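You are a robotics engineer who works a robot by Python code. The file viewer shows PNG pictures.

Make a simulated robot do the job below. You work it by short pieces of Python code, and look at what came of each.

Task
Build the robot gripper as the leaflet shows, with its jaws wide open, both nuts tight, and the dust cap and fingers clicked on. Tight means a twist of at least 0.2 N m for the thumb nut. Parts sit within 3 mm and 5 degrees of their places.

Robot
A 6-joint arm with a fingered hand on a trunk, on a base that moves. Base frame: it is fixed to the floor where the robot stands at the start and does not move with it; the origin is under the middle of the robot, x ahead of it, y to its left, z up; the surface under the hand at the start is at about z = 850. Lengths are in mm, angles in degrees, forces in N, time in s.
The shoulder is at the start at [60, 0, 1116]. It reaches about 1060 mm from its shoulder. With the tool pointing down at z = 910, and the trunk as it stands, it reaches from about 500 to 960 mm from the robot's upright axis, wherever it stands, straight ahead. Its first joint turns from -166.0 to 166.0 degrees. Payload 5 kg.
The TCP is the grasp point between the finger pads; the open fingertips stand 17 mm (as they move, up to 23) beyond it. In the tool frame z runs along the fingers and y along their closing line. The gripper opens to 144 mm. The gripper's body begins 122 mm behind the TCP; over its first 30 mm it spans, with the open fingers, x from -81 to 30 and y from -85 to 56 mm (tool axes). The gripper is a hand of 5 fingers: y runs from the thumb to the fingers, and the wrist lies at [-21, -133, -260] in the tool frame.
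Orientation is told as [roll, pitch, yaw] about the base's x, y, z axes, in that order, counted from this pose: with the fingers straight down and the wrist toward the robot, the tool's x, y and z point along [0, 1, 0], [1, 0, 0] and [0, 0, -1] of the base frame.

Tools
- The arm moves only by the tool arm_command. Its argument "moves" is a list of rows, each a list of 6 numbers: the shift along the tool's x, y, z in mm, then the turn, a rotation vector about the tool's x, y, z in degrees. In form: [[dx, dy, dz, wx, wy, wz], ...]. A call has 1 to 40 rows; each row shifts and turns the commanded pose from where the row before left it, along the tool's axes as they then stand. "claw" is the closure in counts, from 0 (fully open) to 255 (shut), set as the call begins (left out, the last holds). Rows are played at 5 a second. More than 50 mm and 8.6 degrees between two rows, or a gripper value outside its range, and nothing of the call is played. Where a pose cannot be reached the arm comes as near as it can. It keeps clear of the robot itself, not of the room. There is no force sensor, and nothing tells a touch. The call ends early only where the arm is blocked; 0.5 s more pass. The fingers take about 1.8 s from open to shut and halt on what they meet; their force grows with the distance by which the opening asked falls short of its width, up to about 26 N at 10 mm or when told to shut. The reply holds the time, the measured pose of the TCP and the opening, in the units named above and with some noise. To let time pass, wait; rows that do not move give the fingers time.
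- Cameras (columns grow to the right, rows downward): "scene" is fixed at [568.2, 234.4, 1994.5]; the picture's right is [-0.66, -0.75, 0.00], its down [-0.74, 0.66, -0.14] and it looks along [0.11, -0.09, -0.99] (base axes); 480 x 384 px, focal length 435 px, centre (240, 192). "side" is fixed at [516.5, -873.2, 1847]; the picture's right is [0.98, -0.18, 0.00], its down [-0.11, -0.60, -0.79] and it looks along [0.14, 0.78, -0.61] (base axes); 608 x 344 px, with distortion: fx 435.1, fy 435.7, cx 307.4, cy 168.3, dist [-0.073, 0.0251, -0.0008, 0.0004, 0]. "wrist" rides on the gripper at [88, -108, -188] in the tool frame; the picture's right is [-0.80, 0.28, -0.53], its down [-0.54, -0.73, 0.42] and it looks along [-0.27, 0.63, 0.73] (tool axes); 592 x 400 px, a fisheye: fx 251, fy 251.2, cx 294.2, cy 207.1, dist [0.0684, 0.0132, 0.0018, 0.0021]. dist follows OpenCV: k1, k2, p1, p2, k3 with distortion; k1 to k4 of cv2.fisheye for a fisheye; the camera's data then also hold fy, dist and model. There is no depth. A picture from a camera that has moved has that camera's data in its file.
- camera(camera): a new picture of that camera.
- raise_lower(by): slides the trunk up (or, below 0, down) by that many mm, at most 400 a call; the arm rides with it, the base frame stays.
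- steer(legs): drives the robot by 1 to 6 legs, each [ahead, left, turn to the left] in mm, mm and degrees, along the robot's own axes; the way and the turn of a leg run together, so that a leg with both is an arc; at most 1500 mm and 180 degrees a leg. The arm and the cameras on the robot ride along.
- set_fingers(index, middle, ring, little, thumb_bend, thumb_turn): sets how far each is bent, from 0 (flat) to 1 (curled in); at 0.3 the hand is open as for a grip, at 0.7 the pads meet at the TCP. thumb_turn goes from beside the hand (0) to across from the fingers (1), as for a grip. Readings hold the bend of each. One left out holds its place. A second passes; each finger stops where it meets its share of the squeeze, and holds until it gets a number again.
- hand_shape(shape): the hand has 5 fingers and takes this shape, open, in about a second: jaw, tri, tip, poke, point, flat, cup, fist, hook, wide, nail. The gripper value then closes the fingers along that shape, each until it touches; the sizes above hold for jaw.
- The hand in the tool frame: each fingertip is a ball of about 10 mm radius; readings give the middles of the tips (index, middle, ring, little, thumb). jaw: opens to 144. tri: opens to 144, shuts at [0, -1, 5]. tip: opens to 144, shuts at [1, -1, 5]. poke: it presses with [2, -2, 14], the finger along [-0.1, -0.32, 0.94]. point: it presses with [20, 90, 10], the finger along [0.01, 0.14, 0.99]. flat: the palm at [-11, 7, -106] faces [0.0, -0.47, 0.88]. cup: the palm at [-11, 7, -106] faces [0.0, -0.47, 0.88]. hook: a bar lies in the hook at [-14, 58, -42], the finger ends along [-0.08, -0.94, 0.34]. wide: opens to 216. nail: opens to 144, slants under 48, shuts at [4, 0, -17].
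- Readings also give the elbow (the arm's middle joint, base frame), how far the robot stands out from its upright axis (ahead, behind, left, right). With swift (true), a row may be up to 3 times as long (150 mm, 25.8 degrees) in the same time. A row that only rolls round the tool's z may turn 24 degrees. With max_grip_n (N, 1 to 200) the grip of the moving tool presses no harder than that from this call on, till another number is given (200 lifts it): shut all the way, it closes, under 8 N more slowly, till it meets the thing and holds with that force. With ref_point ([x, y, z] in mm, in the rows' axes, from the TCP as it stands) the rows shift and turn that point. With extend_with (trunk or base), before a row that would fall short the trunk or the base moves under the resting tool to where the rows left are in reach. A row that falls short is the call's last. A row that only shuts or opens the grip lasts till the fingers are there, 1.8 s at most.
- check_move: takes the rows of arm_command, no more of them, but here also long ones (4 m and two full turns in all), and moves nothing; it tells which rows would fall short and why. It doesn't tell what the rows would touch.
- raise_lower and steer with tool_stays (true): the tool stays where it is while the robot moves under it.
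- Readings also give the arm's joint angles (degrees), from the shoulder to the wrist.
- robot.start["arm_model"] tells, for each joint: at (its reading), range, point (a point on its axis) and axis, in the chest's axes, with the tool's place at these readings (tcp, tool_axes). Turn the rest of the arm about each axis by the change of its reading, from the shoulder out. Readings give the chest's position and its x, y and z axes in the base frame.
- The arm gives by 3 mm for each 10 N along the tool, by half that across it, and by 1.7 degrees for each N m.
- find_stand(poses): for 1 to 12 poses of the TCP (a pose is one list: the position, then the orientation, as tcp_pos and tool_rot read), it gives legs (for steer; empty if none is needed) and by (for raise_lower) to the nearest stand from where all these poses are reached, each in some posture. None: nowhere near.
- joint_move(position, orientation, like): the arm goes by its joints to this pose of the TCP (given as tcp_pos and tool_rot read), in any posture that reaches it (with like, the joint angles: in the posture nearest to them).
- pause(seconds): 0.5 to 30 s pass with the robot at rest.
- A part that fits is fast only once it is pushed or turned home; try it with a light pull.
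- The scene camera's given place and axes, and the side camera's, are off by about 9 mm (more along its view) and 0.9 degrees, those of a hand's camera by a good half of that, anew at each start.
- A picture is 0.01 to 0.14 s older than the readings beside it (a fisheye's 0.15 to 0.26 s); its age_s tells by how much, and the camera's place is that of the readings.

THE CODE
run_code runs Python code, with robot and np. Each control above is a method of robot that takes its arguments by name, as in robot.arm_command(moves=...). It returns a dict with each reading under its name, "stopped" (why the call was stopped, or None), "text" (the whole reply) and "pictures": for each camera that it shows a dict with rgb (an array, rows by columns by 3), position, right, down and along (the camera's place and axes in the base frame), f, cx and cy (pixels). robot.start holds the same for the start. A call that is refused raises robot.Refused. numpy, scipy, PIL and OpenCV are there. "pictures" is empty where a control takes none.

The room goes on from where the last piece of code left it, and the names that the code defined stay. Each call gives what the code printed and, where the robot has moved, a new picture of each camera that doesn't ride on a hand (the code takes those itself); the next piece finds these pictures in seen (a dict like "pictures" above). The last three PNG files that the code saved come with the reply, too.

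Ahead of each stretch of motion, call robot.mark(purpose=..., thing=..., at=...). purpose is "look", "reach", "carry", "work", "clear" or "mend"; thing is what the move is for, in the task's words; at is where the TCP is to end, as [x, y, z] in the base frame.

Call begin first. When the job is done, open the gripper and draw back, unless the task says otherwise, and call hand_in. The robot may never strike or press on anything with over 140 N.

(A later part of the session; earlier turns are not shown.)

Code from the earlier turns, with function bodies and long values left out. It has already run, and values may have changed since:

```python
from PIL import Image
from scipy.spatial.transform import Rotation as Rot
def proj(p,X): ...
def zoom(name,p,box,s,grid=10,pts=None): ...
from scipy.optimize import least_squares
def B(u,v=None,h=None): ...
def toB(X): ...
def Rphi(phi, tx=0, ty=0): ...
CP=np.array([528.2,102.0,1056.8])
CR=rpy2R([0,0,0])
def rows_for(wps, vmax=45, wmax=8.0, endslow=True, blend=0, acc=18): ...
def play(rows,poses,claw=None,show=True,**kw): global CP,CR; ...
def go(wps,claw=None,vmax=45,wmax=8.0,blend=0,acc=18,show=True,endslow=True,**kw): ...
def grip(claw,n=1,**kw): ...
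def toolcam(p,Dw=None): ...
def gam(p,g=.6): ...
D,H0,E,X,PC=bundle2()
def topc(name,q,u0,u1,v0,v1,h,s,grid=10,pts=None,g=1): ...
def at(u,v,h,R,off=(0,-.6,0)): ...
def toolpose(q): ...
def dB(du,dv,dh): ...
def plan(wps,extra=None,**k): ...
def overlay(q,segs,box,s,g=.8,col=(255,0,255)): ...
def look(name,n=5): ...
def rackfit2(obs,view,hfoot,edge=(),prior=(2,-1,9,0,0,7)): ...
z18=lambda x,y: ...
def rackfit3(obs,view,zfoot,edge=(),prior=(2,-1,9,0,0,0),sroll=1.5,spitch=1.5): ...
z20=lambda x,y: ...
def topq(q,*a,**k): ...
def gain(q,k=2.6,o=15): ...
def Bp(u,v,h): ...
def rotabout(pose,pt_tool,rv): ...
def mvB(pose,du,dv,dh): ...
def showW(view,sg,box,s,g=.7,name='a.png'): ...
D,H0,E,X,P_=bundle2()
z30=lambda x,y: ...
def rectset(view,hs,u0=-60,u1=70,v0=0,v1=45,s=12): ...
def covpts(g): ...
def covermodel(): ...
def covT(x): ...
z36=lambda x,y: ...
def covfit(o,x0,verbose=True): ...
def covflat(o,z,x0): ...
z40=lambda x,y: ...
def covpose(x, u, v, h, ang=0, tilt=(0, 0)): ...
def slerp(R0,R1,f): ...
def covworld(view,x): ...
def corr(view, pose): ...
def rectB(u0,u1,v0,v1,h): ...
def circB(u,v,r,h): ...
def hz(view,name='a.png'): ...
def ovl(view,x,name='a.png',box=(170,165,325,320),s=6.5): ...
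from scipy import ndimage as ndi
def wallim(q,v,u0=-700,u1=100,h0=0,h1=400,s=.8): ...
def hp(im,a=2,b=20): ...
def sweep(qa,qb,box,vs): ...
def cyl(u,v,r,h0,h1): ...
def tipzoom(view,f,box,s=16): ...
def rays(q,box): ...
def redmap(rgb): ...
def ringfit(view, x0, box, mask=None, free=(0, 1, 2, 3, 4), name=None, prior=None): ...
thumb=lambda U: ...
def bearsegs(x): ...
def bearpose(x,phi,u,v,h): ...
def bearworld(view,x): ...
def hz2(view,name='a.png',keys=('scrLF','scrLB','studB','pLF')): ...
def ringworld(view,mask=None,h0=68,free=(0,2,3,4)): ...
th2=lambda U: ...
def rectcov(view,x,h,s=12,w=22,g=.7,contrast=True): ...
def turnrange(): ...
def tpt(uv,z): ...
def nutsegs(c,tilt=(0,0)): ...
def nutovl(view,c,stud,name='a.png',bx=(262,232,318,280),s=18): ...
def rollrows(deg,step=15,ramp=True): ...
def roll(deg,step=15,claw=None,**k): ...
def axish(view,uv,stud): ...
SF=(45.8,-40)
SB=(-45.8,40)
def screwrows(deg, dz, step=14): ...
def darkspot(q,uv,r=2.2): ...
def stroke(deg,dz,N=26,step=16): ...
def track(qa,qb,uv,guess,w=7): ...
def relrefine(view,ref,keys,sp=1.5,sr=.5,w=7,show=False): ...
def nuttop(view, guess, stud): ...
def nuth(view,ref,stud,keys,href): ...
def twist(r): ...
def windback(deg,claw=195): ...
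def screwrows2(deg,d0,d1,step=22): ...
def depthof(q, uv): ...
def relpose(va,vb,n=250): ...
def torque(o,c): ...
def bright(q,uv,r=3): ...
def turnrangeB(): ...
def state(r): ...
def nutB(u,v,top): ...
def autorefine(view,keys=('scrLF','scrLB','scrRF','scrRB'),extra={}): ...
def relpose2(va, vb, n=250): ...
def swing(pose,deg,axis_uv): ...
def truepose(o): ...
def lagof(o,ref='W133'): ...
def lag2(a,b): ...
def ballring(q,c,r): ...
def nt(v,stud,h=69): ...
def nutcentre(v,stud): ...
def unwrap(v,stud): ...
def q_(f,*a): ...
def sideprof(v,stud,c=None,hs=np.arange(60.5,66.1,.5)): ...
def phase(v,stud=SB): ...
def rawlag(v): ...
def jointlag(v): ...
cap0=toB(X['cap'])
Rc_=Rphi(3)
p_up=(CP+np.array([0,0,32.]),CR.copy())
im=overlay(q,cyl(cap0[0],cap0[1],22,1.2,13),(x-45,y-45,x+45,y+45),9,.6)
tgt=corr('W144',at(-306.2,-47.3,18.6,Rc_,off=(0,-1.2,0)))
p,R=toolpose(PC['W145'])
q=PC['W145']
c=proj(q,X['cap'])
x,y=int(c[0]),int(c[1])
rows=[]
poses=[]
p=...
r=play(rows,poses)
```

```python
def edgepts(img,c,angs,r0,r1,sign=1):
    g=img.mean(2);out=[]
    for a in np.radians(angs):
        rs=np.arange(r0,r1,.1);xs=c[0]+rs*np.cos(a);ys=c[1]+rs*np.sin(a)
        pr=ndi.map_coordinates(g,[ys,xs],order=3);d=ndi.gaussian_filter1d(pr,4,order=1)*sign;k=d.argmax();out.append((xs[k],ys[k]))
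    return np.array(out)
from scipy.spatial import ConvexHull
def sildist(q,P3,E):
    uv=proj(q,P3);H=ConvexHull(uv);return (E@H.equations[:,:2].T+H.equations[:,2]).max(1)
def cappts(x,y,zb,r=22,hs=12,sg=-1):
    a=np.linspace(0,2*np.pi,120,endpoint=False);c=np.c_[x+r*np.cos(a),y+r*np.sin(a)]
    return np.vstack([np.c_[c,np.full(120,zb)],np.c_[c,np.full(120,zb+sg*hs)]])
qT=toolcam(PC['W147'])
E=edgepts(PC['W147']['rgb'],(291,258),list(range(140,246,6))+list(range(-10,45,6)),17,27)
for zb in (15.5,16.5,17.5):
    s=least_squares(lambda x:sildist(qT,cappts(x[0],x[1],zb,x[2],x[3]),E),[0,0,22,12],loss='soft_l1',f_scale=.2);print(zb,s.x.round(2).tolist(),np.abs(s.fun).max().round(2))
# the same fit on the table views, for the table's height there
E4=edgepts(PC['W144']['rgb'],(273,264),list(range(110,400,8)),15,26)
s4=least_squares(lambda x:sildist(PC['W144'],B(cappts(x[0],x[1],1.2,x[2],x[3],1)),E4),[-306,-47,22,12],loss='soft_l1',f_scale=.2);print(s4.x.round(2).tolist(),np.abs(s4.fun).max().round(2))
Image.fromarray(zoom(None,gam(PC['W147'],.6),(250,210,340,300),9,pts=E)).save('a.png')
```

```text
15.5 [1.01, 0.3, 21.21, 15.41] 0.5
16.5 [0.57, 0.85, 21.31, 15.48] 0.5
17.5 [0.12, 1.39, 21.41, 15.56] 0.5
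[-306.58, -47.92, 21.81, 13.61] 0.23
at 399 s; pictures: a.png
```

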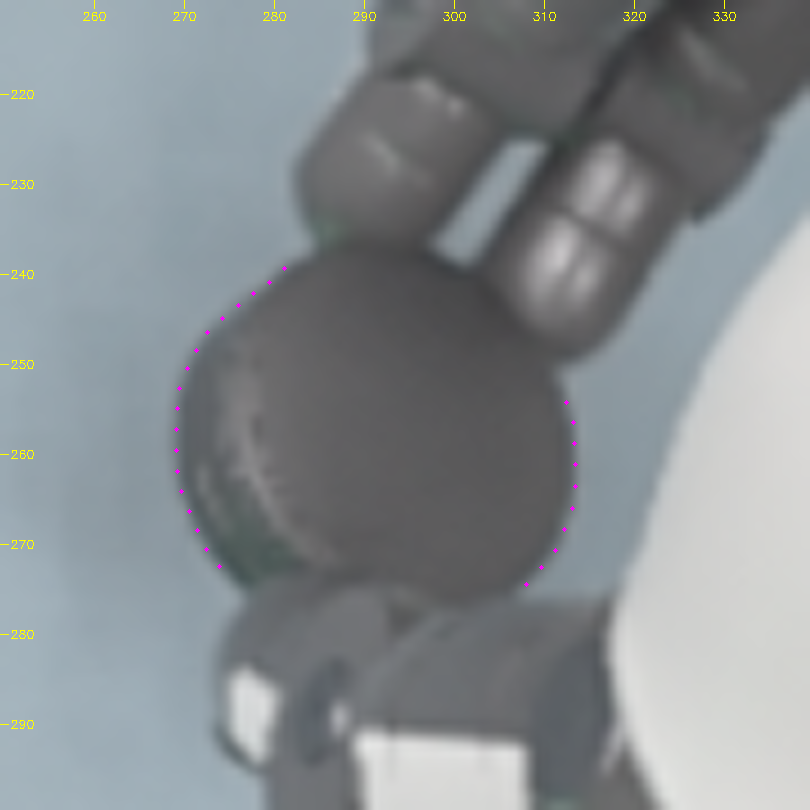

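```python
capT=(0.5,1.0,16.5)
w1=at(-280,-40,100,Rc_);w2=at(-20,-2,103,Rc_);w3=at(-0.55,1.3,75.5,Rc_,off=capT)
rows,poses=plan([w1,w2,w3],blend=14,vmax=40,acc=12)
r=play(rows+[[0]*6],poses+[poses[-1]]);state(r)
look('W148',8);autorefine('W148')
p,R=toolpose(PC['W148']);print('cap bottom centre',toB(p+R@np.array(capT)),'tilt',np.degrees(Rot.from_matrix(Rc_.T@R).as_rotvec()))
q=PC['W148']
im=overlay(q,cyl(0,0,18.3,52.3,61.3)+[rectB(-62,62,-48.3,48.3,52.3),circB(*SB,13,68.6),circB(*SF,13,68.6)],(200,180,380,340),6,.7)
Image.fromarray(im).save('a.png')
E=edgepts(q['rgb'],(291,258),list(range(140,246,6))+list(range(-10,45,6)),17,27)
```

```text
12 rows; leaflet 91 at row 11 [  8.  45. -40.] wall 348 at row 11 [-14.  46. -45.]
   every row is in reach
fingertips at the last pose, as now bent (base frame): [[641.0, 151.0, 937.0], [657.0, 131.0, 938.0], [643.0, 92.0, 1036.0], [653.0, 78.0, 1043.0], [605.0, 105.0, 939.0]]
t 402.7 B [ 2.5  0.6 93.1] phi 3.3 rp [-0.3, -0.3] w 36.4 q [-2.9, 7.2, 0.0, 106.5, 21.2, 45.7, -68.3] stop None
   err(B) meas-cmd [2.5 0.3 1.1] rot(tool) [-0.3 -0.3 -0.3]
   tips [12.2 28.4  6.2] [-11.6  27.7   5.1] [  0.3 -29.2   4.4] twist -0.0 tool err [-2.5  0.1 -1.1]
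['scrLF', 'scrLB', 'scrRF'] W148 corr [-0.6  0.4  0.1 -0.  -0.1 -0. ] res 0.18128146303294554 tool [ 2.4 -0.3 92.3] cmd [ 0.   0.3 92. ]
cap bottom centre [ 1.9  0.7 75.8] tilt [-0.1 -0.2 -0.3]
at 403 s; pictures: scene, side, a.png
```

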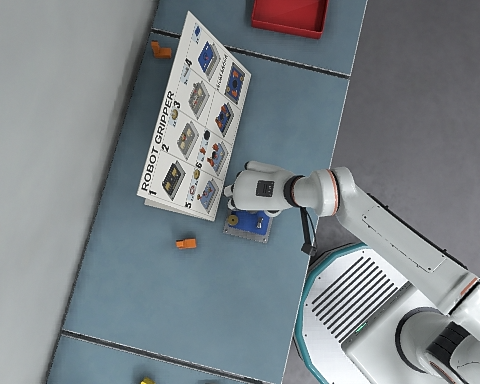

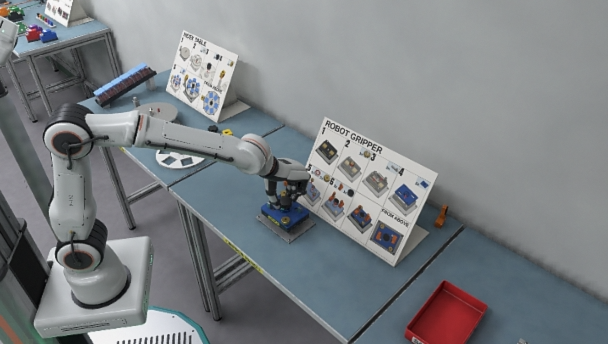

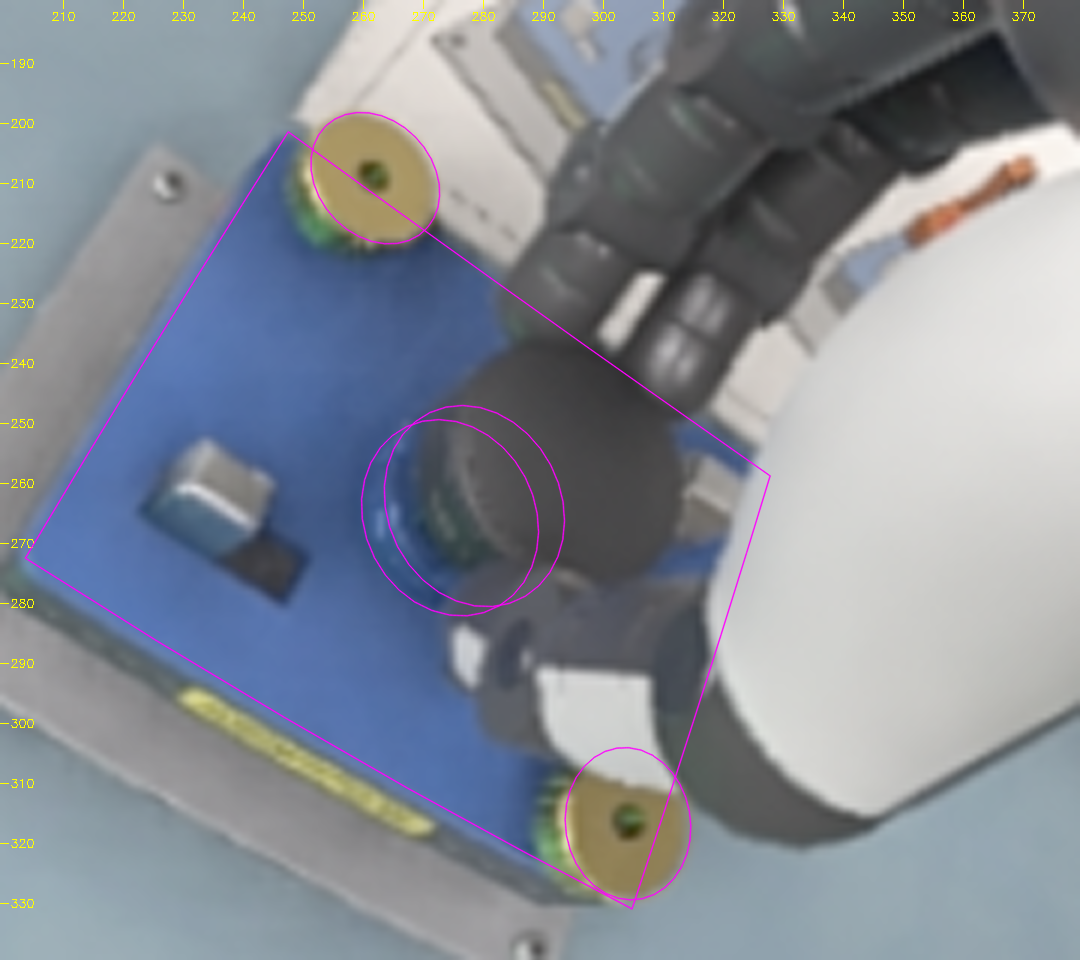

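```python
def capat(h):return corr('W148',at(0,0,h,Rc_,off=capT))
r=go([capat(69),capat(58.5)],vmax=5,acc=3)
r=play([[0]*6],[(CP,CR)],show=False);state(r)
look('W149',8);autorefine('W149')
p,R=toolpose(PC['W149']);print('cap bottom centre by tool',toB(p+R@np.array(capT)))
print(q_(lag2,'W148','W149').round(2).tolist())
def capfit(v,zb=16.5):
    q=PC[v];qT=toolcam(q)
    ref=PC['W147']['rgb'];out=[]
    for uv in [(277,259),(272,262),(305,255)]:pass
q=PC['W149']
Image.fromarray(np.hstack([zoom(None,gam(PC[v],.6),(250,210,340,300),7) for v in ('W148','W149')])).save('a.png')
```

```text
t 404.0 B [-1.1 -0.2 78.2] phi 3.3 rp [-0.3, -0.2] w 36.4 q [-3.0, 7.8, 0.0, 108.1, 23.4, 43.4, -69.5] stop None
   err(B) meas-cmd [0.7 0.2 3.5] rot(tool) [-0.3 -0.5 -0.7]
   tips [12.2 28.4  6.2] [-11.6  27.7   5.1] [  0.3 -29.2   4.4] twist -0.0 tool err [-0.7  0.1 -3.5]
['scrLF', 'scrLB', 'scrRF'] W149 corr [-0.9  0.2  0.6 -0.  -0.1  0. ] res 0.4065104065320213 tool [-0.2 -1.4 76.9] cmd [-1.8 -0.4 74.7]
cap bottom centre by tool [-0.7 -0.4 60.4]
[0.84, -0.18, -0.85, -0.11, -0.22, -0.37]
at 405 s; pictures: scene, side, a.png
```

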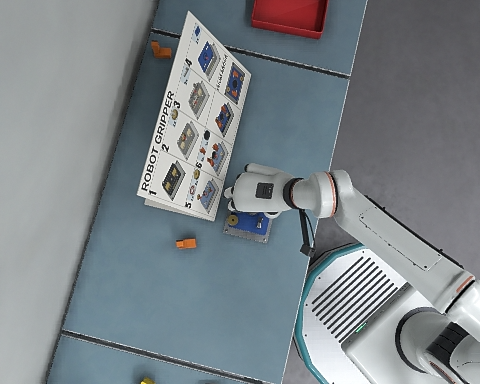

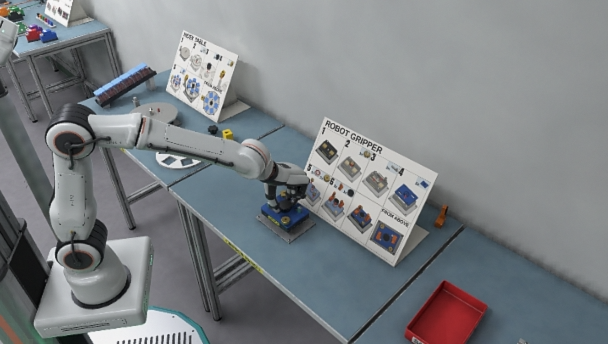

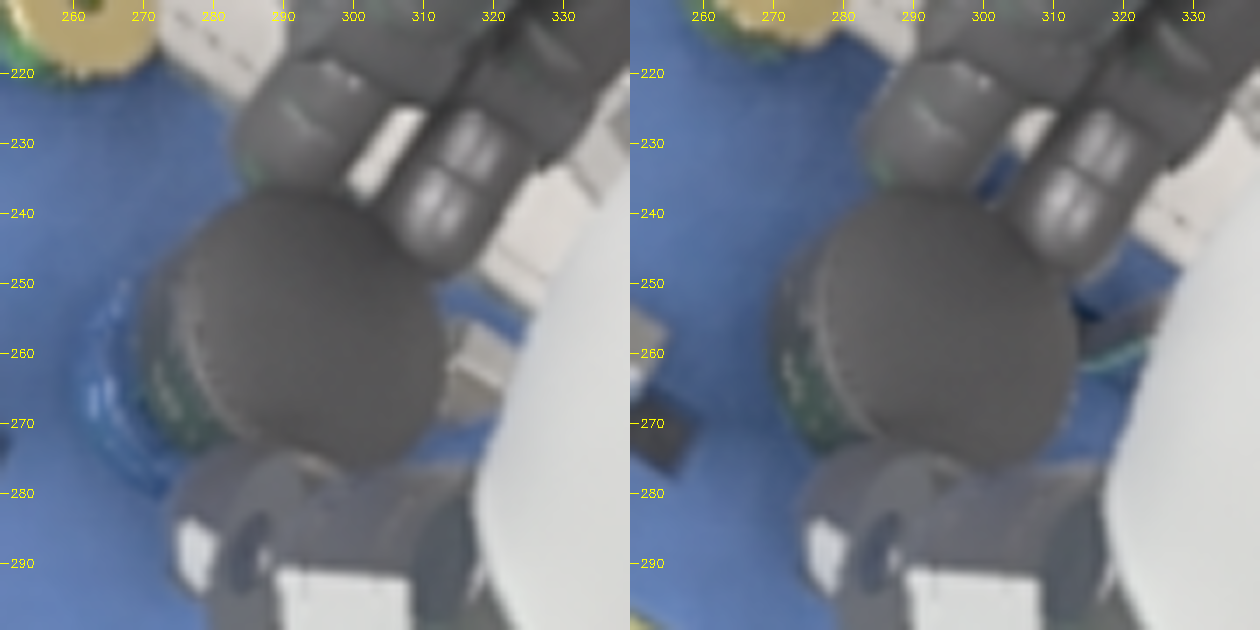

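```python
robot.mark(purpose='work',thing='dust cap',at=B(0,0,72).tolist())
r=go([(dB(.7,.4,0),CR),(dB(.7,.4,-3),CR)],vmax=1.5,acc=1.5)
r=play([[0]*6],[(CP,CR)],show=False);state(r)
look('W150',8);autorefine('W150')
p,R=toolpose(PC['W150']);print('cap bottom centre by tool',toB(p+R@np.array(capT)))
print(q_(lag2,'W148','W150').round(2).tolist())
Image.fromarray(np.hstack([zoom(None,gam(PC[v],.6),(250,210,340,300),7) for v in ('W149','W150')])).save('a.png')
```

```text
t 405.5 B [ 1.  -0.  74.8] phi 3.2 rp [0.1, -0.2] w 36.3 q [-2.8, 8.2, 0.0, 107.8, 23.8, 43.8, -69.9] stop None
   err(B) meas-cmd [ 2.1 -0.1  3.1] rot(tool) [-0.3 -0.1 -0.6]
   tips [12.2 27.3  4.8] [-11.6  27.7   5.1] [  0.7 -30.    3.4] twist -0.4 tool err [-2.  -0.1 -3.1]
['scrLF', 'scrLB', 'scrRF'] W150 corr [-0.6  0.1  0.3  0.  -0.1 -0. ] res 0.21946711719724024 tool [ 0.3 -0.8 74.8] cmd [-1.1  0.  71.7]
cap bottom centre by tool [-0.4  0.2 58.3]
[1.12, -0.02, -2.43, -0.12, 0.27, -0.33]
at 406 s; pictures: scene, side, a.png
```

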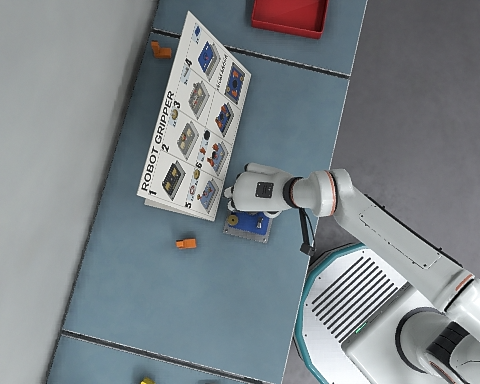

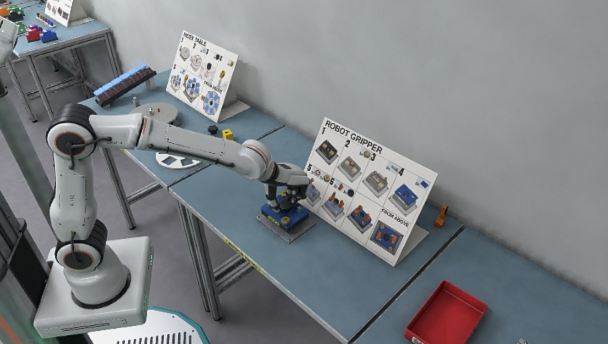

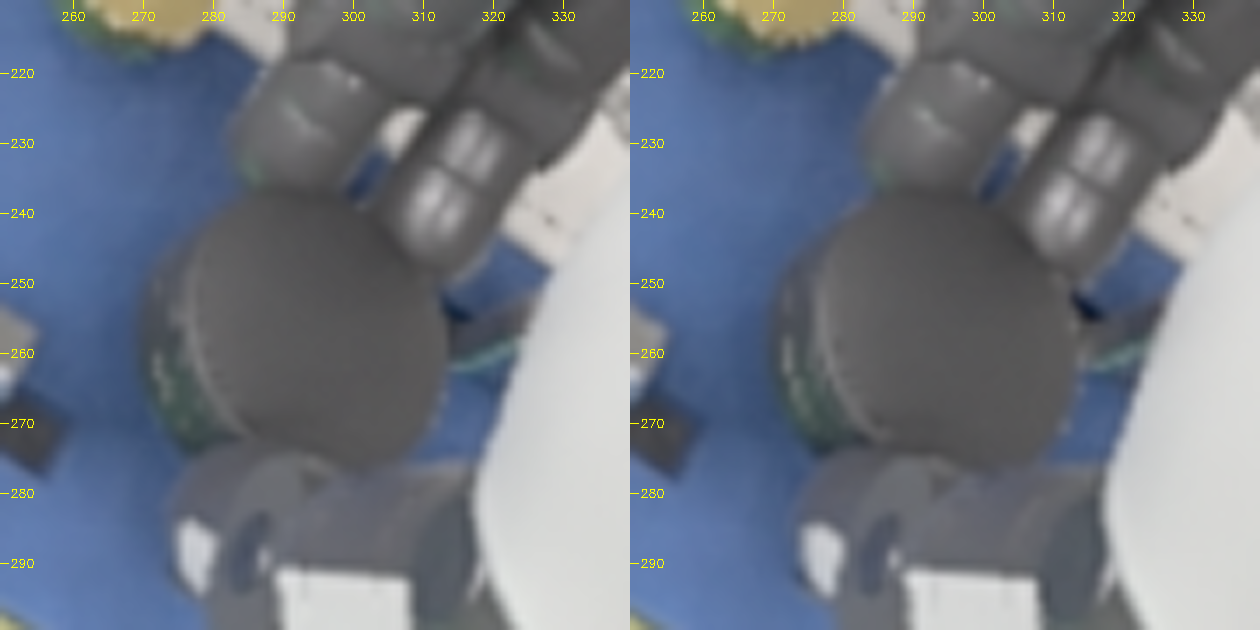

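```python
def edgeblue(img,c,angs,r0,r1):
    g=img[...,2]-img[...,0];out=[]
    for a in np.radians(angs):
        rs=np.arange(r0,r1,.1);xs=c[0]+rs*np.cos(a);ys=c[1]+rs*np.sin(a)
        pr=ndi.map_coordinates(img[...,2],[ys,xs],order=3);d=ndi.gaussian_filter1d(pr,4,order=1);k=d.argmax();out.append((xs[k],ys[k]))
    return np.array(out)
ims=[]
for v in ('W147','W149','W150'):
    q=PC[v];E=edgeblue(q['rgb'],(291.5,258),list(range(150,246,6))+list(range(20,45,5)),17,27)
    qT=toolcam(q)
    s=least_squares(lambda x:sildist(qT,cappts(x[0],x[1],16.5,21.4,15),E),[0,0],loss='soft_l1',f_scale=.2);print(v,'in tool at zb 16.5',s.x.round(2).tolist(),np.abs(s.fun).max().round(2))
    if v!='W147':
        s=least_squares(lambda x:sildist(q,B(cappts(x[0]*.77,-x[0]*.63,x[1],21.4,15,1)),E),[0,59],loss='soft_l1',f_scale=.2);print('   across %.2f bottom h %.2f'%tuple(s.x))
    ims.append(zoom(None,gam(q,.6),(260,225,325,290),7,pts=E))
Image.fromarray(np.hstack(ims)).save('a.png')
```

```text
W147 in tool at zb 16.5 [0.44, 0.83] 0.5
W149 in tool at zb 16.5 [0.61, 1.65] 3.69
   across -0.75 bottom h 59.57
W150 in tool at zb 16.5 [0.27, 1.29] 3.68
   across -0.35 bottom h 58.63
at 406 s; pictures: a.png
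```

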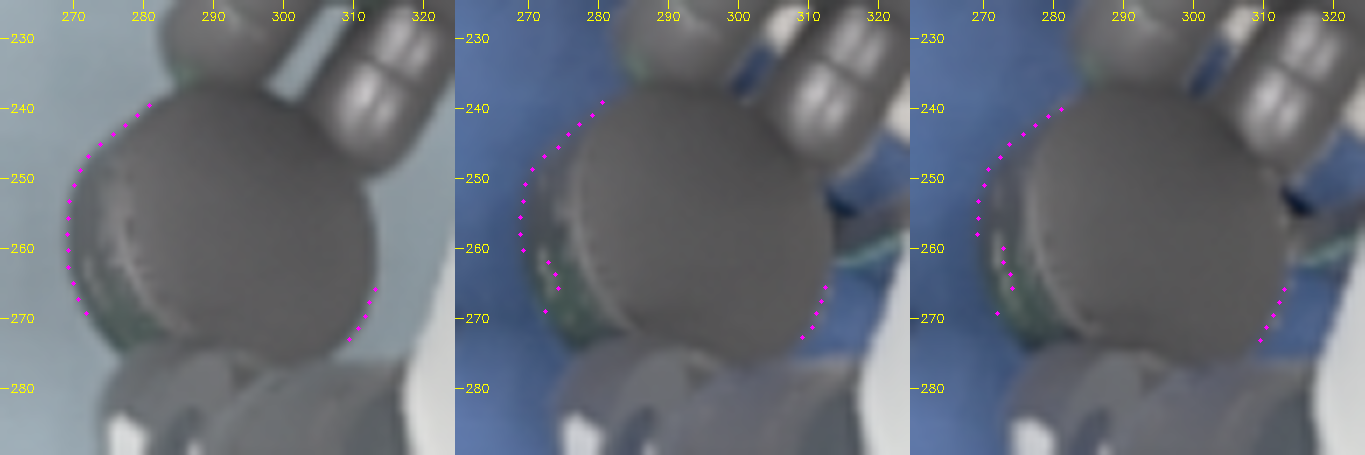

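```python
r=go([(dB(0,0,-4.5),CR)],vmax=2.3,acc=2.3)
r=play([[0]*6],[(CP,CR)],show=False);state(r)
look('W151',8);autorefine('W151')
p,R=toolpose(PC['W151']);print('cap bottom centre by tool',toB(p+R@np.array(capT)))
print(q_(lag2,'W148','W151').round(2).tolist())
def capH(v,c=(291.5,258),angs=list(range(186,246,5))+list(range(22,45,5))):
    q=PC[v];E=edgeblue(q['rgb'],c,angs,19.5,26)
    s=least_squares(lambda x:sildist(q,B(cappts(x[0]*.77,-x[0]*.63,x[1],21.4,15,1)),E),[0,59],loss='soft_l1',f_scale=.2);print(v,'across %.2f bottom h %.2f'%tuple(s.x),np.abs(s.fun).max().round(2));return E
capH('W149');capH('W150');E=capH('W151')
Image.fromarray(np.hstack([zoom(None,gam(PC['W150'],.6),(250,210,340,300),7),zoom(None,gam(PC['W151'],.6),(250,210,340,300),7,pts=E)])).save('a.png')
```

```text
t 406.5 B [-1.   0.5 73.9] phi 3.1 rp [0.0, -0.4] w 36.6 q [-2.8, 8.3, 0.0, 108.2, 24.5, 43.2, -70.4] stop None
   err(B) meas-cmd [0.1 0.5 6.7] rot(tool) [-0.5 -0.2 -0.5]
   tips [12.2 27.3  4.8] [-13.1  27.6   4.7] [  0.8 -29.1   3.7] twist -1.3 tool err [-0.1  0.4 -6.6]
['scrLF', 'scrLB', 'scrRF'] W151 corr [-0.7  0.5  0.6 -0.  -0.1 -0. ] res 0.34365379838288845 tool [-0.3 -0.5 72.6] cmd [-1.1  0.  67.2]
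cap bottom centre by tool [-0.8  0.5 56.1]
[1.43, 0.03, -4.39, -0.33, 0.18, -0.32]
W149 across -0.49 bottom h 58.77 0.96
W150 across -0.18 bottom h 57.95 0.41
W151 across -0.42 bottom h 58.02 0.99
at 407 s; pictures: scene, side, a.png
```

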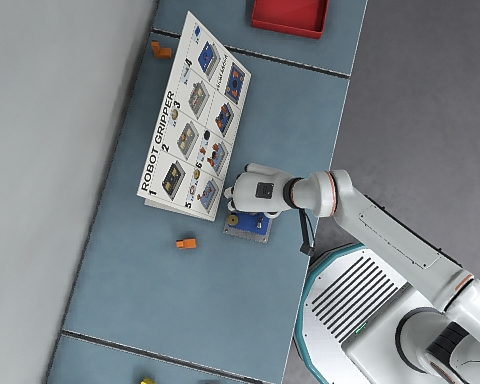

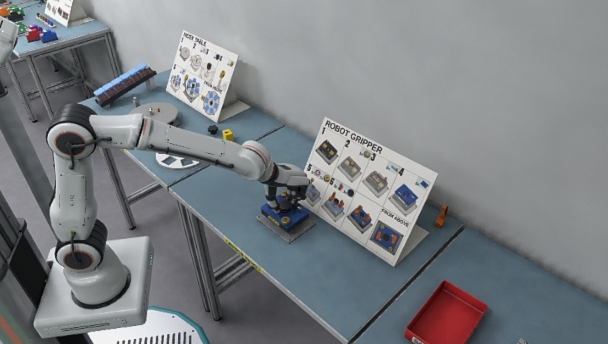

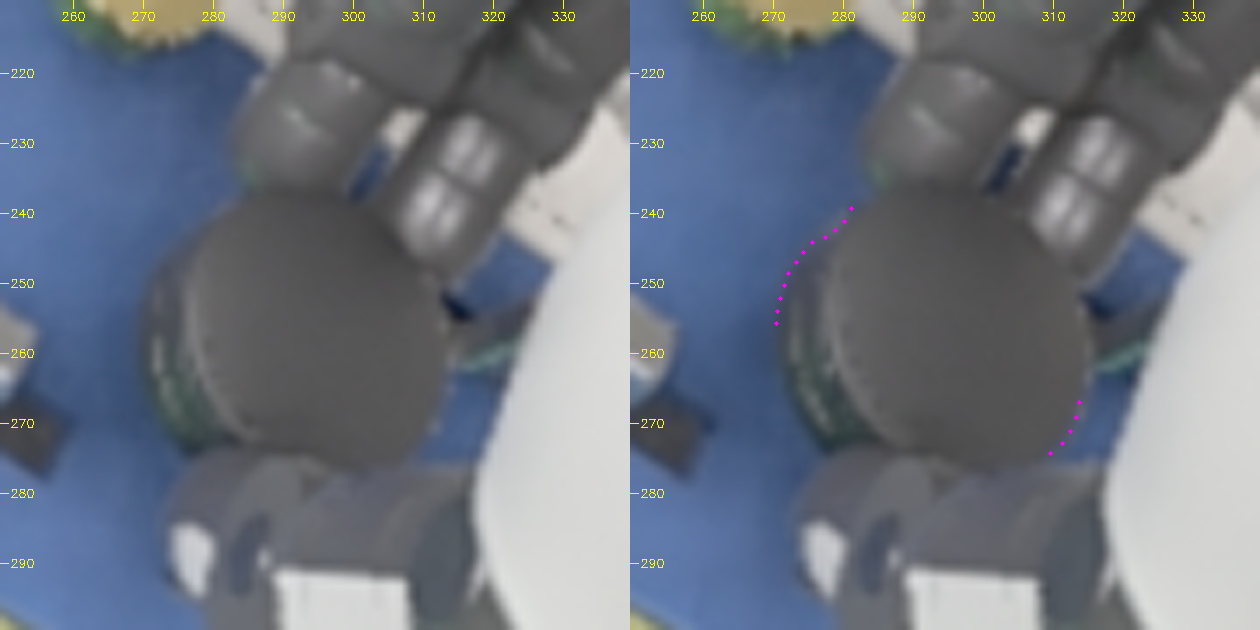

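```python
r=go([(dB(0,0,8.2),CR)],vmax=3,acc=3)
r=play([[0]*6],[(CP,CR)],show=False);state(r)
look('W152',8);autorefine('W152')
print(q_(lag2,'W148','W152').round(2).tolist())
E=capH('W152')
Image.fromarray(np.hstack([zoom(None,gam(PC['W151'],.6),(250,210,340,300),7),zoom(None,gam(PC['W152'],.6),(250,210,340,300),7,pts=E)])).save('a.png')
```

```text
t 407.7 B [-1.7 -0.7 75.9] phi 3.2 rp [0.1, -0.1] w 36.2 q [-2.8, 8.1, 0.0, 107.8, 23.5, 44.0, -69.8] stop None
   err(B) meas-cmd [-0.6 -0.8  0.5] rot(tool) [-0.2 -0.1 -0.6]
   tips [12.2 27.3  4.8] [-13.4  27.4   6.1] [  0.8 -29.1   3.7] twist -1.4 tool err [ 0.6 -0.6 -0.6]
['scrLF', 'scrLB', 'scrRF'] W152 corr [-0.1  0.4  0.4 -0.  -0.  -0. ] res 0.1746020551927927 tool [-0.1 -1.  75.5] cmd [-1.1  0.  75.4]
[1.37, -0.39, 0.28, -0.0, 0.27, -0.36]
W152 across -0.20 bottom h 59.73 0.74
at 408 s; pictures: scene, side, a.png
```

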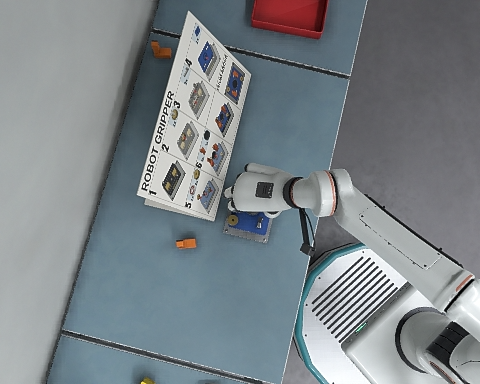

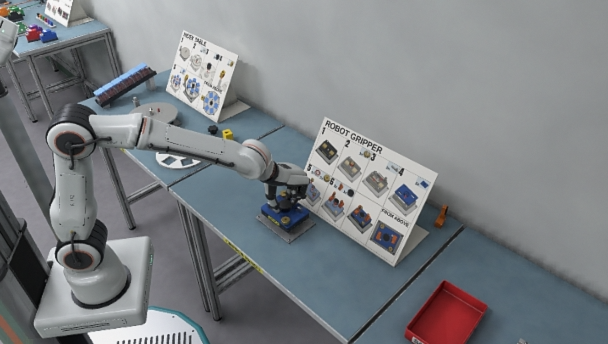

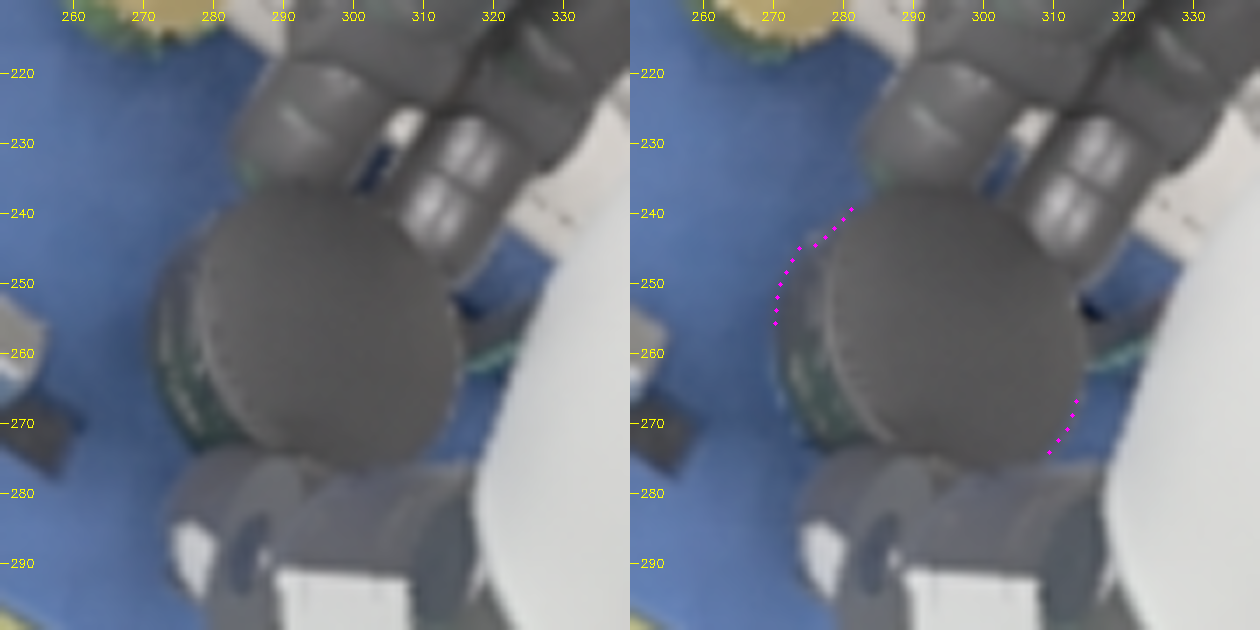

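```python
robot.mark(purpose='work',thing='dust cap',at=B(0,0,75).tolist())
r=go([(dB(0,0,9),CR)],vmax=6,acc=4,show=False)
r=go([(dB(0,0,-10.2),CR)],vmax=5,acc=3);state(r)
look('W153',5);autorefine('W153');capH('W153')
z=[[0]*6]
rows,poses=rows_for([(dB(0,0,21),CR)],vmax=10,acc=5)
r=play(z+rows,[(CP,CR)]+poses,claw=172);state(r)
look('W154',8);autorefine('W154')
q=PC['W154']
Image.fromarray(overlay(q,cyl(0,0,21.4,59.3,74.3),(230,215,320,305),9,.6)).save('a.png')
```

```text
t 409.9 B [-1.   1.3 75. ] phi 3.2 rp [0.1, 0.0] w 36.2 q [-2.9, 8.2, 0.0, 107.9, 23.6, 43.9, -69.8] stop None
   err(B) meas-cmd [0.1 1.3 0.8] rot(tool) [-0.1 -0.1 -0.6]
   tips [12.2 27.3  4.8] [-13.4  27.4   6.1] [  0.8 -29.1   3.7] twist -1.4 tool err [-0.2  1.3 -0.8]
['scrLF', 'scrLB', 'scrRF'] W153 corr [-0.5  0.2 -0.3 -0.  -0.1 -0. ] res 0.14103047104649136 tool [-0.2 -0.6 74.9] cmd [-1.1  0.  74.2]
W153 across -0.51 bottom h 59.61 0.95
t 412.1 B [ 0.7 -0.8 96.5] phi 3.2 rp [0.1, -0.1] w 46.6 q [-2.8, 7.0, 0.0, 106.2, 21.0, 46.6, -68.2] stop None
   err(B) meas-cmd [ 1.8 -0.8  1.3] rot(tool) [-0.2 -0.1 -0.6]
   tips [13.  33.7  6.7] [-12.6  34.    6.1] [ -0.2 -34.1   3.7] twist 0.4 tool err [-1.7 -0.9 -1.3]
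['scrLF', 'scrLB', 'scrRF'] W154 corr [-1.5 -0.4  0.7  0.1 -0.2  0. ] res 0.5452085093641017 tool [-0.4 -1.3 94.9] cmd [-1.1  0.  95.2]
at 412 s; pictures: scene, side, a.png
```

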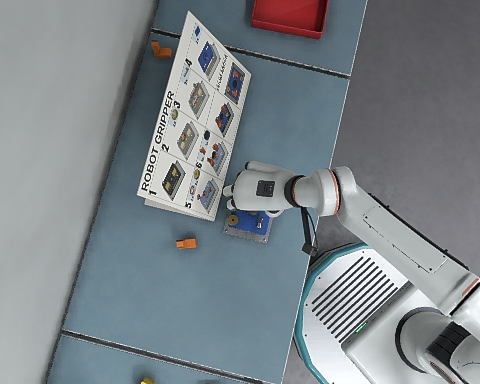

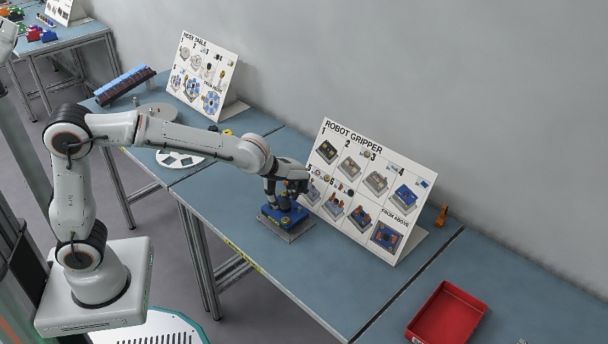

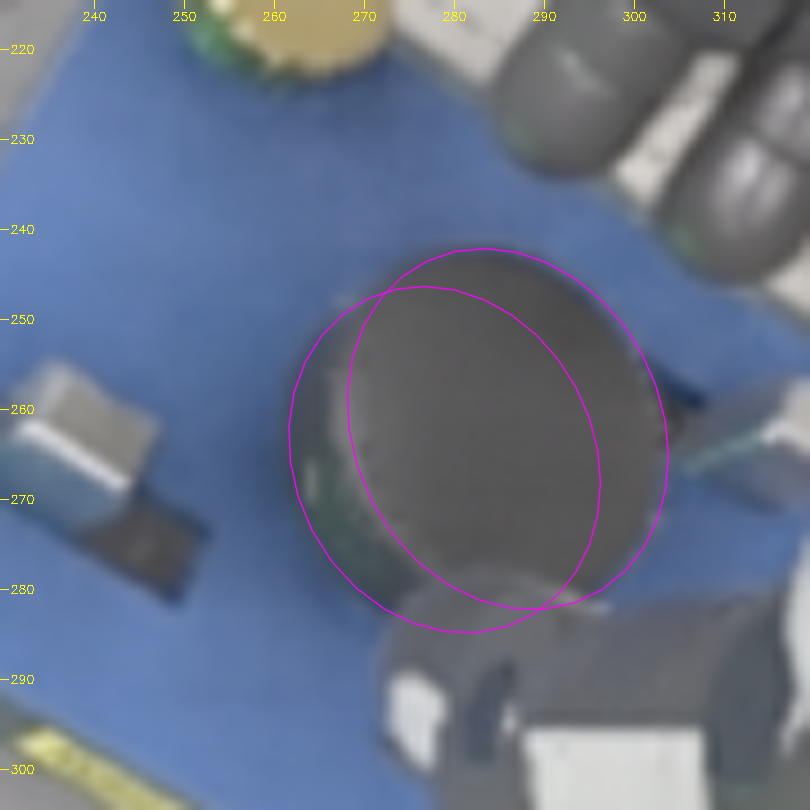

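```python
r=grip(255,2,max_grip_n=14);state(r)
look('W155',6);autorefine('W155')
r=go([(dB(0,.5,-15.5),CR)],vmax=4,acc=3)
r=play([[0]*6],[(CP,CR)],show=False);state(r)
look('W156',8);autorefine('W156')
print(q_(lag2,'W155','W156').round(2).tolist())
ims=[overlay(PC[v],cyl(0,0,21.4,59.3,74.3),(245,220,325,300),8,.6) for v in ('W155','W156')]
Image.fromarray(np.hstack(ims)).save('a.png')
```

```text
t 414.6 B [ 0.7 -0.8 96.2] phi 3.2 rp [0.1, -0.1] w 0.0 q [-2.8, 7.0, 0.0, 106.2, 21.0, 46.6, -68.2] stop None
   err(B) meas-cmd [ 1.8 -0.8  1. ] rot(tool) [-0.2 -0.1 -0.6]
   tips [12.5, 4.7, 5.4] [-0.1, -7.0, 3.5] bend [0.7, 0.71, 0.97, 0.98, 0.7, 1.0]
   tips [12.5  4.7  5.4] [-11.8   5.5   4.9] [-0.1 -7.   3.5] twist 0.4 tool err [-1.7 -0.9 -1. ]
['scrLF', 'scrLB', 'scrRF'] W155 corr [-0.8 -0.2  0.2  0.  -0.2  0. ] res 0.21121904390088275 tool [ 0.5 -1.7 95.2] cmd [-1.1  0.  95.2]
t 415.9 B [-0.8 -0.  89.8] phi 3.2 rp [0.2, -0.3] w 0.0 q [-2.8, 7.5, 0.0, 106.6, 22.1, 45.6, -68.8] stop None
   err(B) meas-cmd [ 0.4 -0.6 10.1] rot(tool) [-0.4 -0.  -0.6]
   tips [12.2  3.2  4.5] [-12.2   4.9   5.1] [-0.1 -7.   3.5] twist 0.1 tool err [ -0.3  -0.6 -10.1]
['scrLF', 'scrLB', 'scrRF'] W156 corr [-0.2  0.2 -0.1 -0.  -0.1 -0. ] res 0.1606212032245935 tool [-0.5 -0.8 90.1] cmd [-1.1  0.5 79.7]
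[0.85, 0.27, -10.03, -0.3, 0.05, -0.01]
at 416 s; pictures: scene, side, a.png
```

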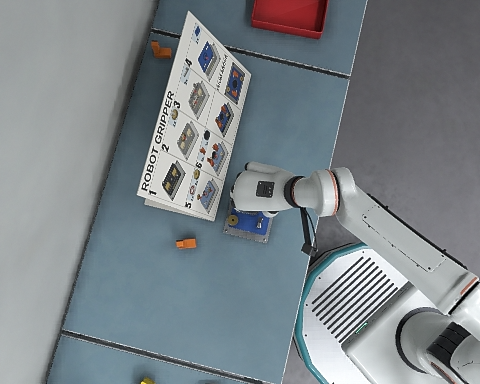

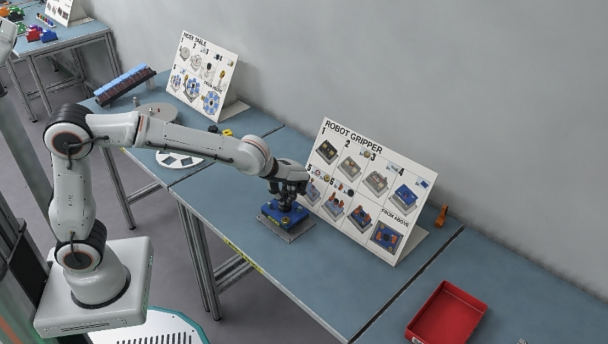

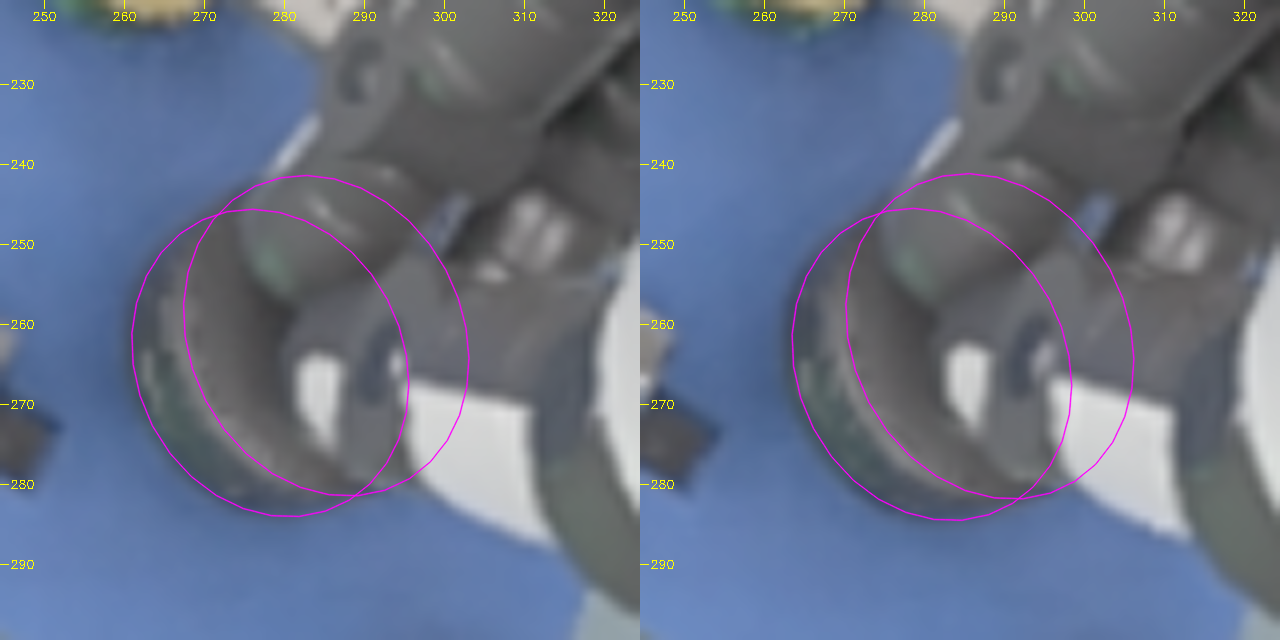

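```python
def capH2(v,h0=58.5,angs=range(165,281,5),show=True):
    # left outline of the cap's lower rim, against the blue cover
    q=PC[v];img=q['rgb'];g=(img[...,2]-img[...,0]);hs=[];A=np.radians(np.array(list(angs)))
    rr=np.arange(17,27,.1);prof=[]
    for a in A:
        uv=proj(q,B(np.c_[rr*np.cos(a),rr*np.sin(a),np.full(len(rr),h0)]))
        prof.append(ndi.map_coordinates(img[...,2],[uv[:,1],uv[:,0]],order=3))
    prof=np.array(prof);d=ndi.gaussian_filter1d(prof,5,axis=1,order=1);k=d[:,30:].argmax(1)+30;e=rr[k]
    o=toB(np.array(q['position']));a0=np.arctan2(o[1],o[0]);tan=np.hypot(o[0],o[1])/(o[2]-h0)
    w=np.cos(A-a0);dh=-(e-21.4)/(tan*w)
    if show:print(v,'bottom h %.2f'%(h0+np.median(dh)),'spread %.2f'%(np.percentile(dh,75)-np.percentile(dh,25)))
    return h0+np.median(dh)
for v in ('W149','W150','W151','W152','W153','W154','W155','W156'):capH2(v,angs=range(180,251,4))
ims=[topc(None,PC[v],-35,5,-35,15,58.5,9,g=.6) for v in ('W151','W154','W155','W156')]
Image.fromarray(np.hstack(ims)).save('a.png')
```

```text
W149 bottom h 58.73 spread 0.99
W150 bottom h 58.13 spread 0.53
W151 bottom h 58.27 spread 0.80
W152 bottom h 60.04 spread 0.54
W153 bottom h 59.70 spread 1.06
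W154 bottom h 57.76 spread 0.47
W155 bottom h 57.22 spread 0.68
W156 bottom h 56.71 spread 0.54
at 416 s; pictures: a.png
```

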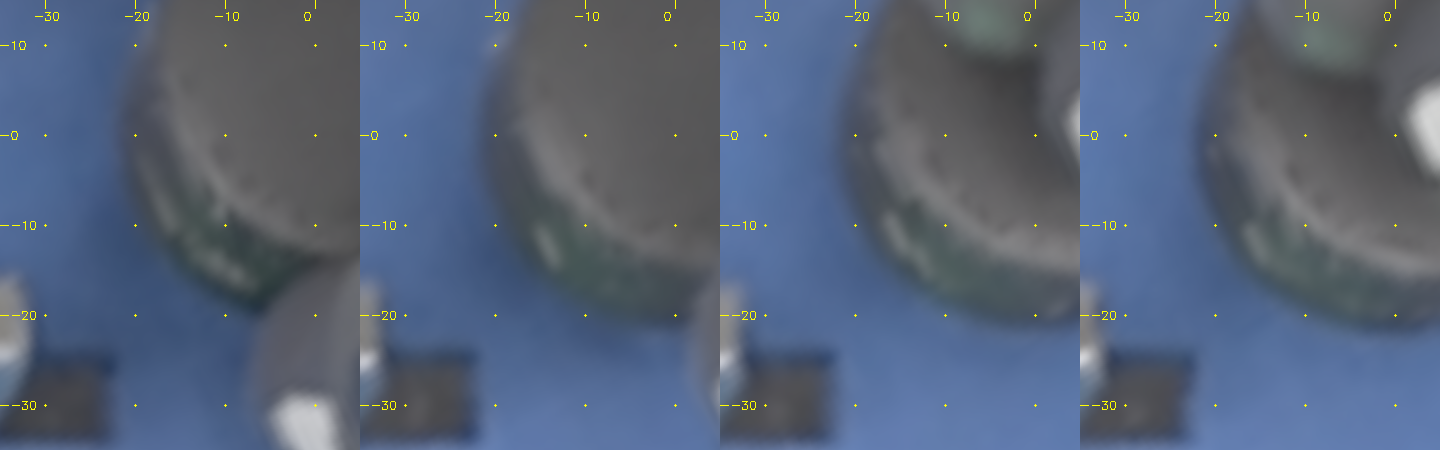

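```python
r=go([(dB(0,0,-4),CR)],vmax=2,acc=2)
r=play([[0]*6],[(CP,CR)],show=False);state(r)
look('W157',8);autorefine('W157')
print(q_(lag2,'W155','W157').round(2).tolist(),q_(relpose2,'W156','W157').round(2).tolist());capH2('W157',angs=range(180,251,4))
ims=[topc(None,PC[v],-35,5,-35,15,58.5,9,g=.6) for v in ('W155','W156','W157')]
Image.fromarray(np.hstack(ims)).save('a.png')
```

```text
t 416.8 B [-0.8 -0.  89.8] phi 3.2 rp [0.1, -0.3] w 0.0 q [-2.8, 7.5, 0.0, 106.6, 22.2, 45.6, -68.8] stop None
   err(B) meas-cmd [ 0.4 -0.6 14.1] rot(tool) [-0.4 -0.1 -0.6]
   tips [12.2  3.2  4.5] [-12.2   4.9   5.1] [-0.1 -7.   3.5] twist 0.1 tool err [ -0.3  -0.6 -14.1]
['scrLF', 'scrLB', 'scrRF'] W157 corr [-0.2  0.3  0.  -0.  -0.  -0. ] res 0.1678383371559562 tool [-0.4 -0.9 90. ] cmd [-1.1  0.5 75.7]
[0.88, 0.27, -13.99, -0.37, 0.07, 0.02] [0.03, -0.06, 0.03, -0.06, 0.01, 0.03]
W157 bottom h 56.83 spread 0.39
at 417 s; pictures: scene, side, a.png
```

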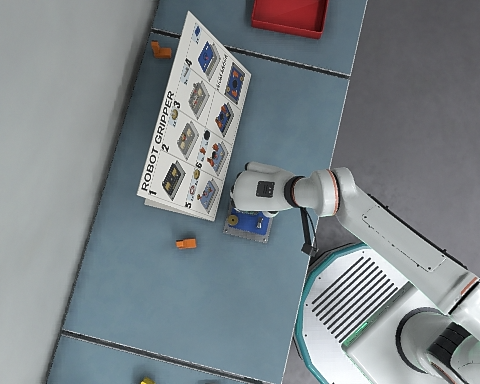

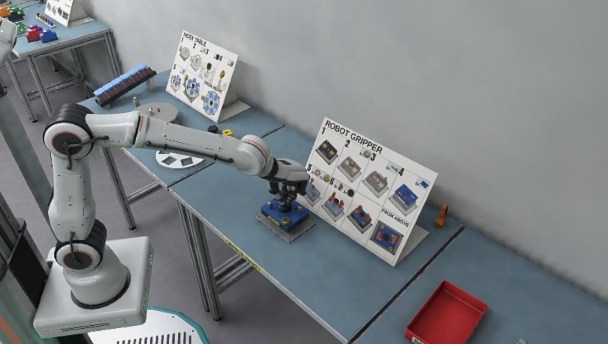

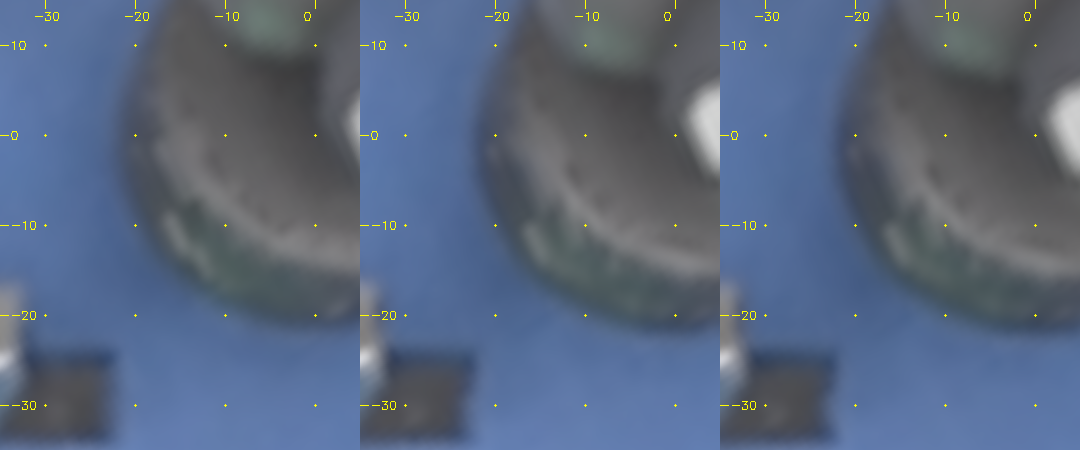

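```python
r=go([(dB(0,0,19),CR)],vmax=8,acc=5,show=False)
rows,poses=rows_for([(dB(0.3,0,-21.5),CR)],vmax=9,acc=5)
r=play([[0]*6]*2+rows,[(CP,CR)]*2+poses,claw=168);state(r)
look('W158',6);autorefine('W158');capH2('W158',angs=range(180,241,4))
r=grip(255,2,max_grip_n=9);state(r)
look('W159',6);autorefine('W159');capH2('W159',angs=range(180,241,4))
r=go([(dB(0,0,3.5),CR)],vmax=1.8,acc=1.8)
r=play([[0]*6],[(CP,CR)],show=False);state(r)
look('W160',8);autorefine('W160');capH2('W160',angs=range(180,241,4))
print(q_(lag2,'W158','W159').round(2).tolist(),q_(lag2,'W158','W160').round(2).tolist())
ims=[topc(None,PC[v],-35,5,-35,15,58.5,9,g=.6) for v in ('W158','W159','W160')]
Image.fromarray(np.hstack(ims)).save('a.png')
```

```text
t 420.8 B [ 0.3 -0.5 75.2] phi 3.2 rp [0.3, 0.0] w 46.4 q [-2.8, 8.3, 0.0, 107.8, 23.7, 43.9, -69.9] stop None
   err(B) meas-cmd [ 1.1 -1.   2. ] rot(tool) [-0.1  0.1 -0.6]
   tips [13.2 35.3  5.9] [-12.9  34.2   6.3] [ -1.1 -35.7   4.8] twist 1.2 tool err [-1.  -1.1 -2. ]
['scrLF', 'scrLB', 'scrRF'] W158 corr [-1.   0.1  0.3  0.  -0.2 -0. ] res 0.28517515497128443 tool [ 0.3 -0.7 74.7] cmd [-0.8  0.5 73.2]
W158 bottom h 56.92 spread 0.73
t 422.5 B [ 0.7 -0.1 73.8] phi 3.2 rp [0.3, -0.1] w 34.7 q [-2.8, 8.3, 0.0, 108.0, 23.9, 43.7, -70.1] stop None
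   err(B) meas-cmd [ 1.5 -0.6  0.6] rot(tool) [-0.2  0.1 -0.6]
   tips [11.7, 27.9, 6.0] [-0.6, -29.2, 3.7] bend [0.6, 0.6, 1.0, 1.0, 0.6, 1.0]
   tips [11.7 27.9  6. ] [-13.2  28.4   4.3] [ -0.6 -29.2   3.7] twist -0.2 tool err [-1.5 -0.7 -0.6]
['scrLF', 'scrLB', 'scrRF'] W159 corr [-1.3  0.1  0.3 -0.  -0.2  0. ] res 0.3502842330912017 tool [ 0.5 -0.9 73. ] cmd [-0.8  0.5 73.2]
W159 bottom h 57.02 spread 0.57
t 423.2 B [ 0.7 -0.2 73.9] phi 3.3 rp [0.3, 0.0] w 34.6 q [-2.8, 8.2, 0.0, 107.8, 23.6, 44.0, -69.9] stop None
   err(B) meas-cmd [ 1.5 -0.8 -2.8] rot(tool) [-0.1  0.1 -0.7]
   tips [12.  28.2  6.5] [-12.3  28.1   5.5] [ -0.6 -29.2   3.7] twist 0.4 tool err [-1.6 -0.8  2.5]
['scrLF', 'scrLB', 'scrRF'] W160 corr [-1.  -0.2  0.3  0.1 -0.1  0. ] res 0.20801963144288035 tool [ 0.6 -1.2 74.2] cmd [-0.8  0.5 76.7]
W160 bottom h 57.02 spread 0.48
[-0.16, -0.26, 1.65, -0.1, -0.03, -0.01] [-0.27, -0.33, 4.07, 0.04, -0.02, -0.01]
at 424 s; pictures: scene, side, a.png
```

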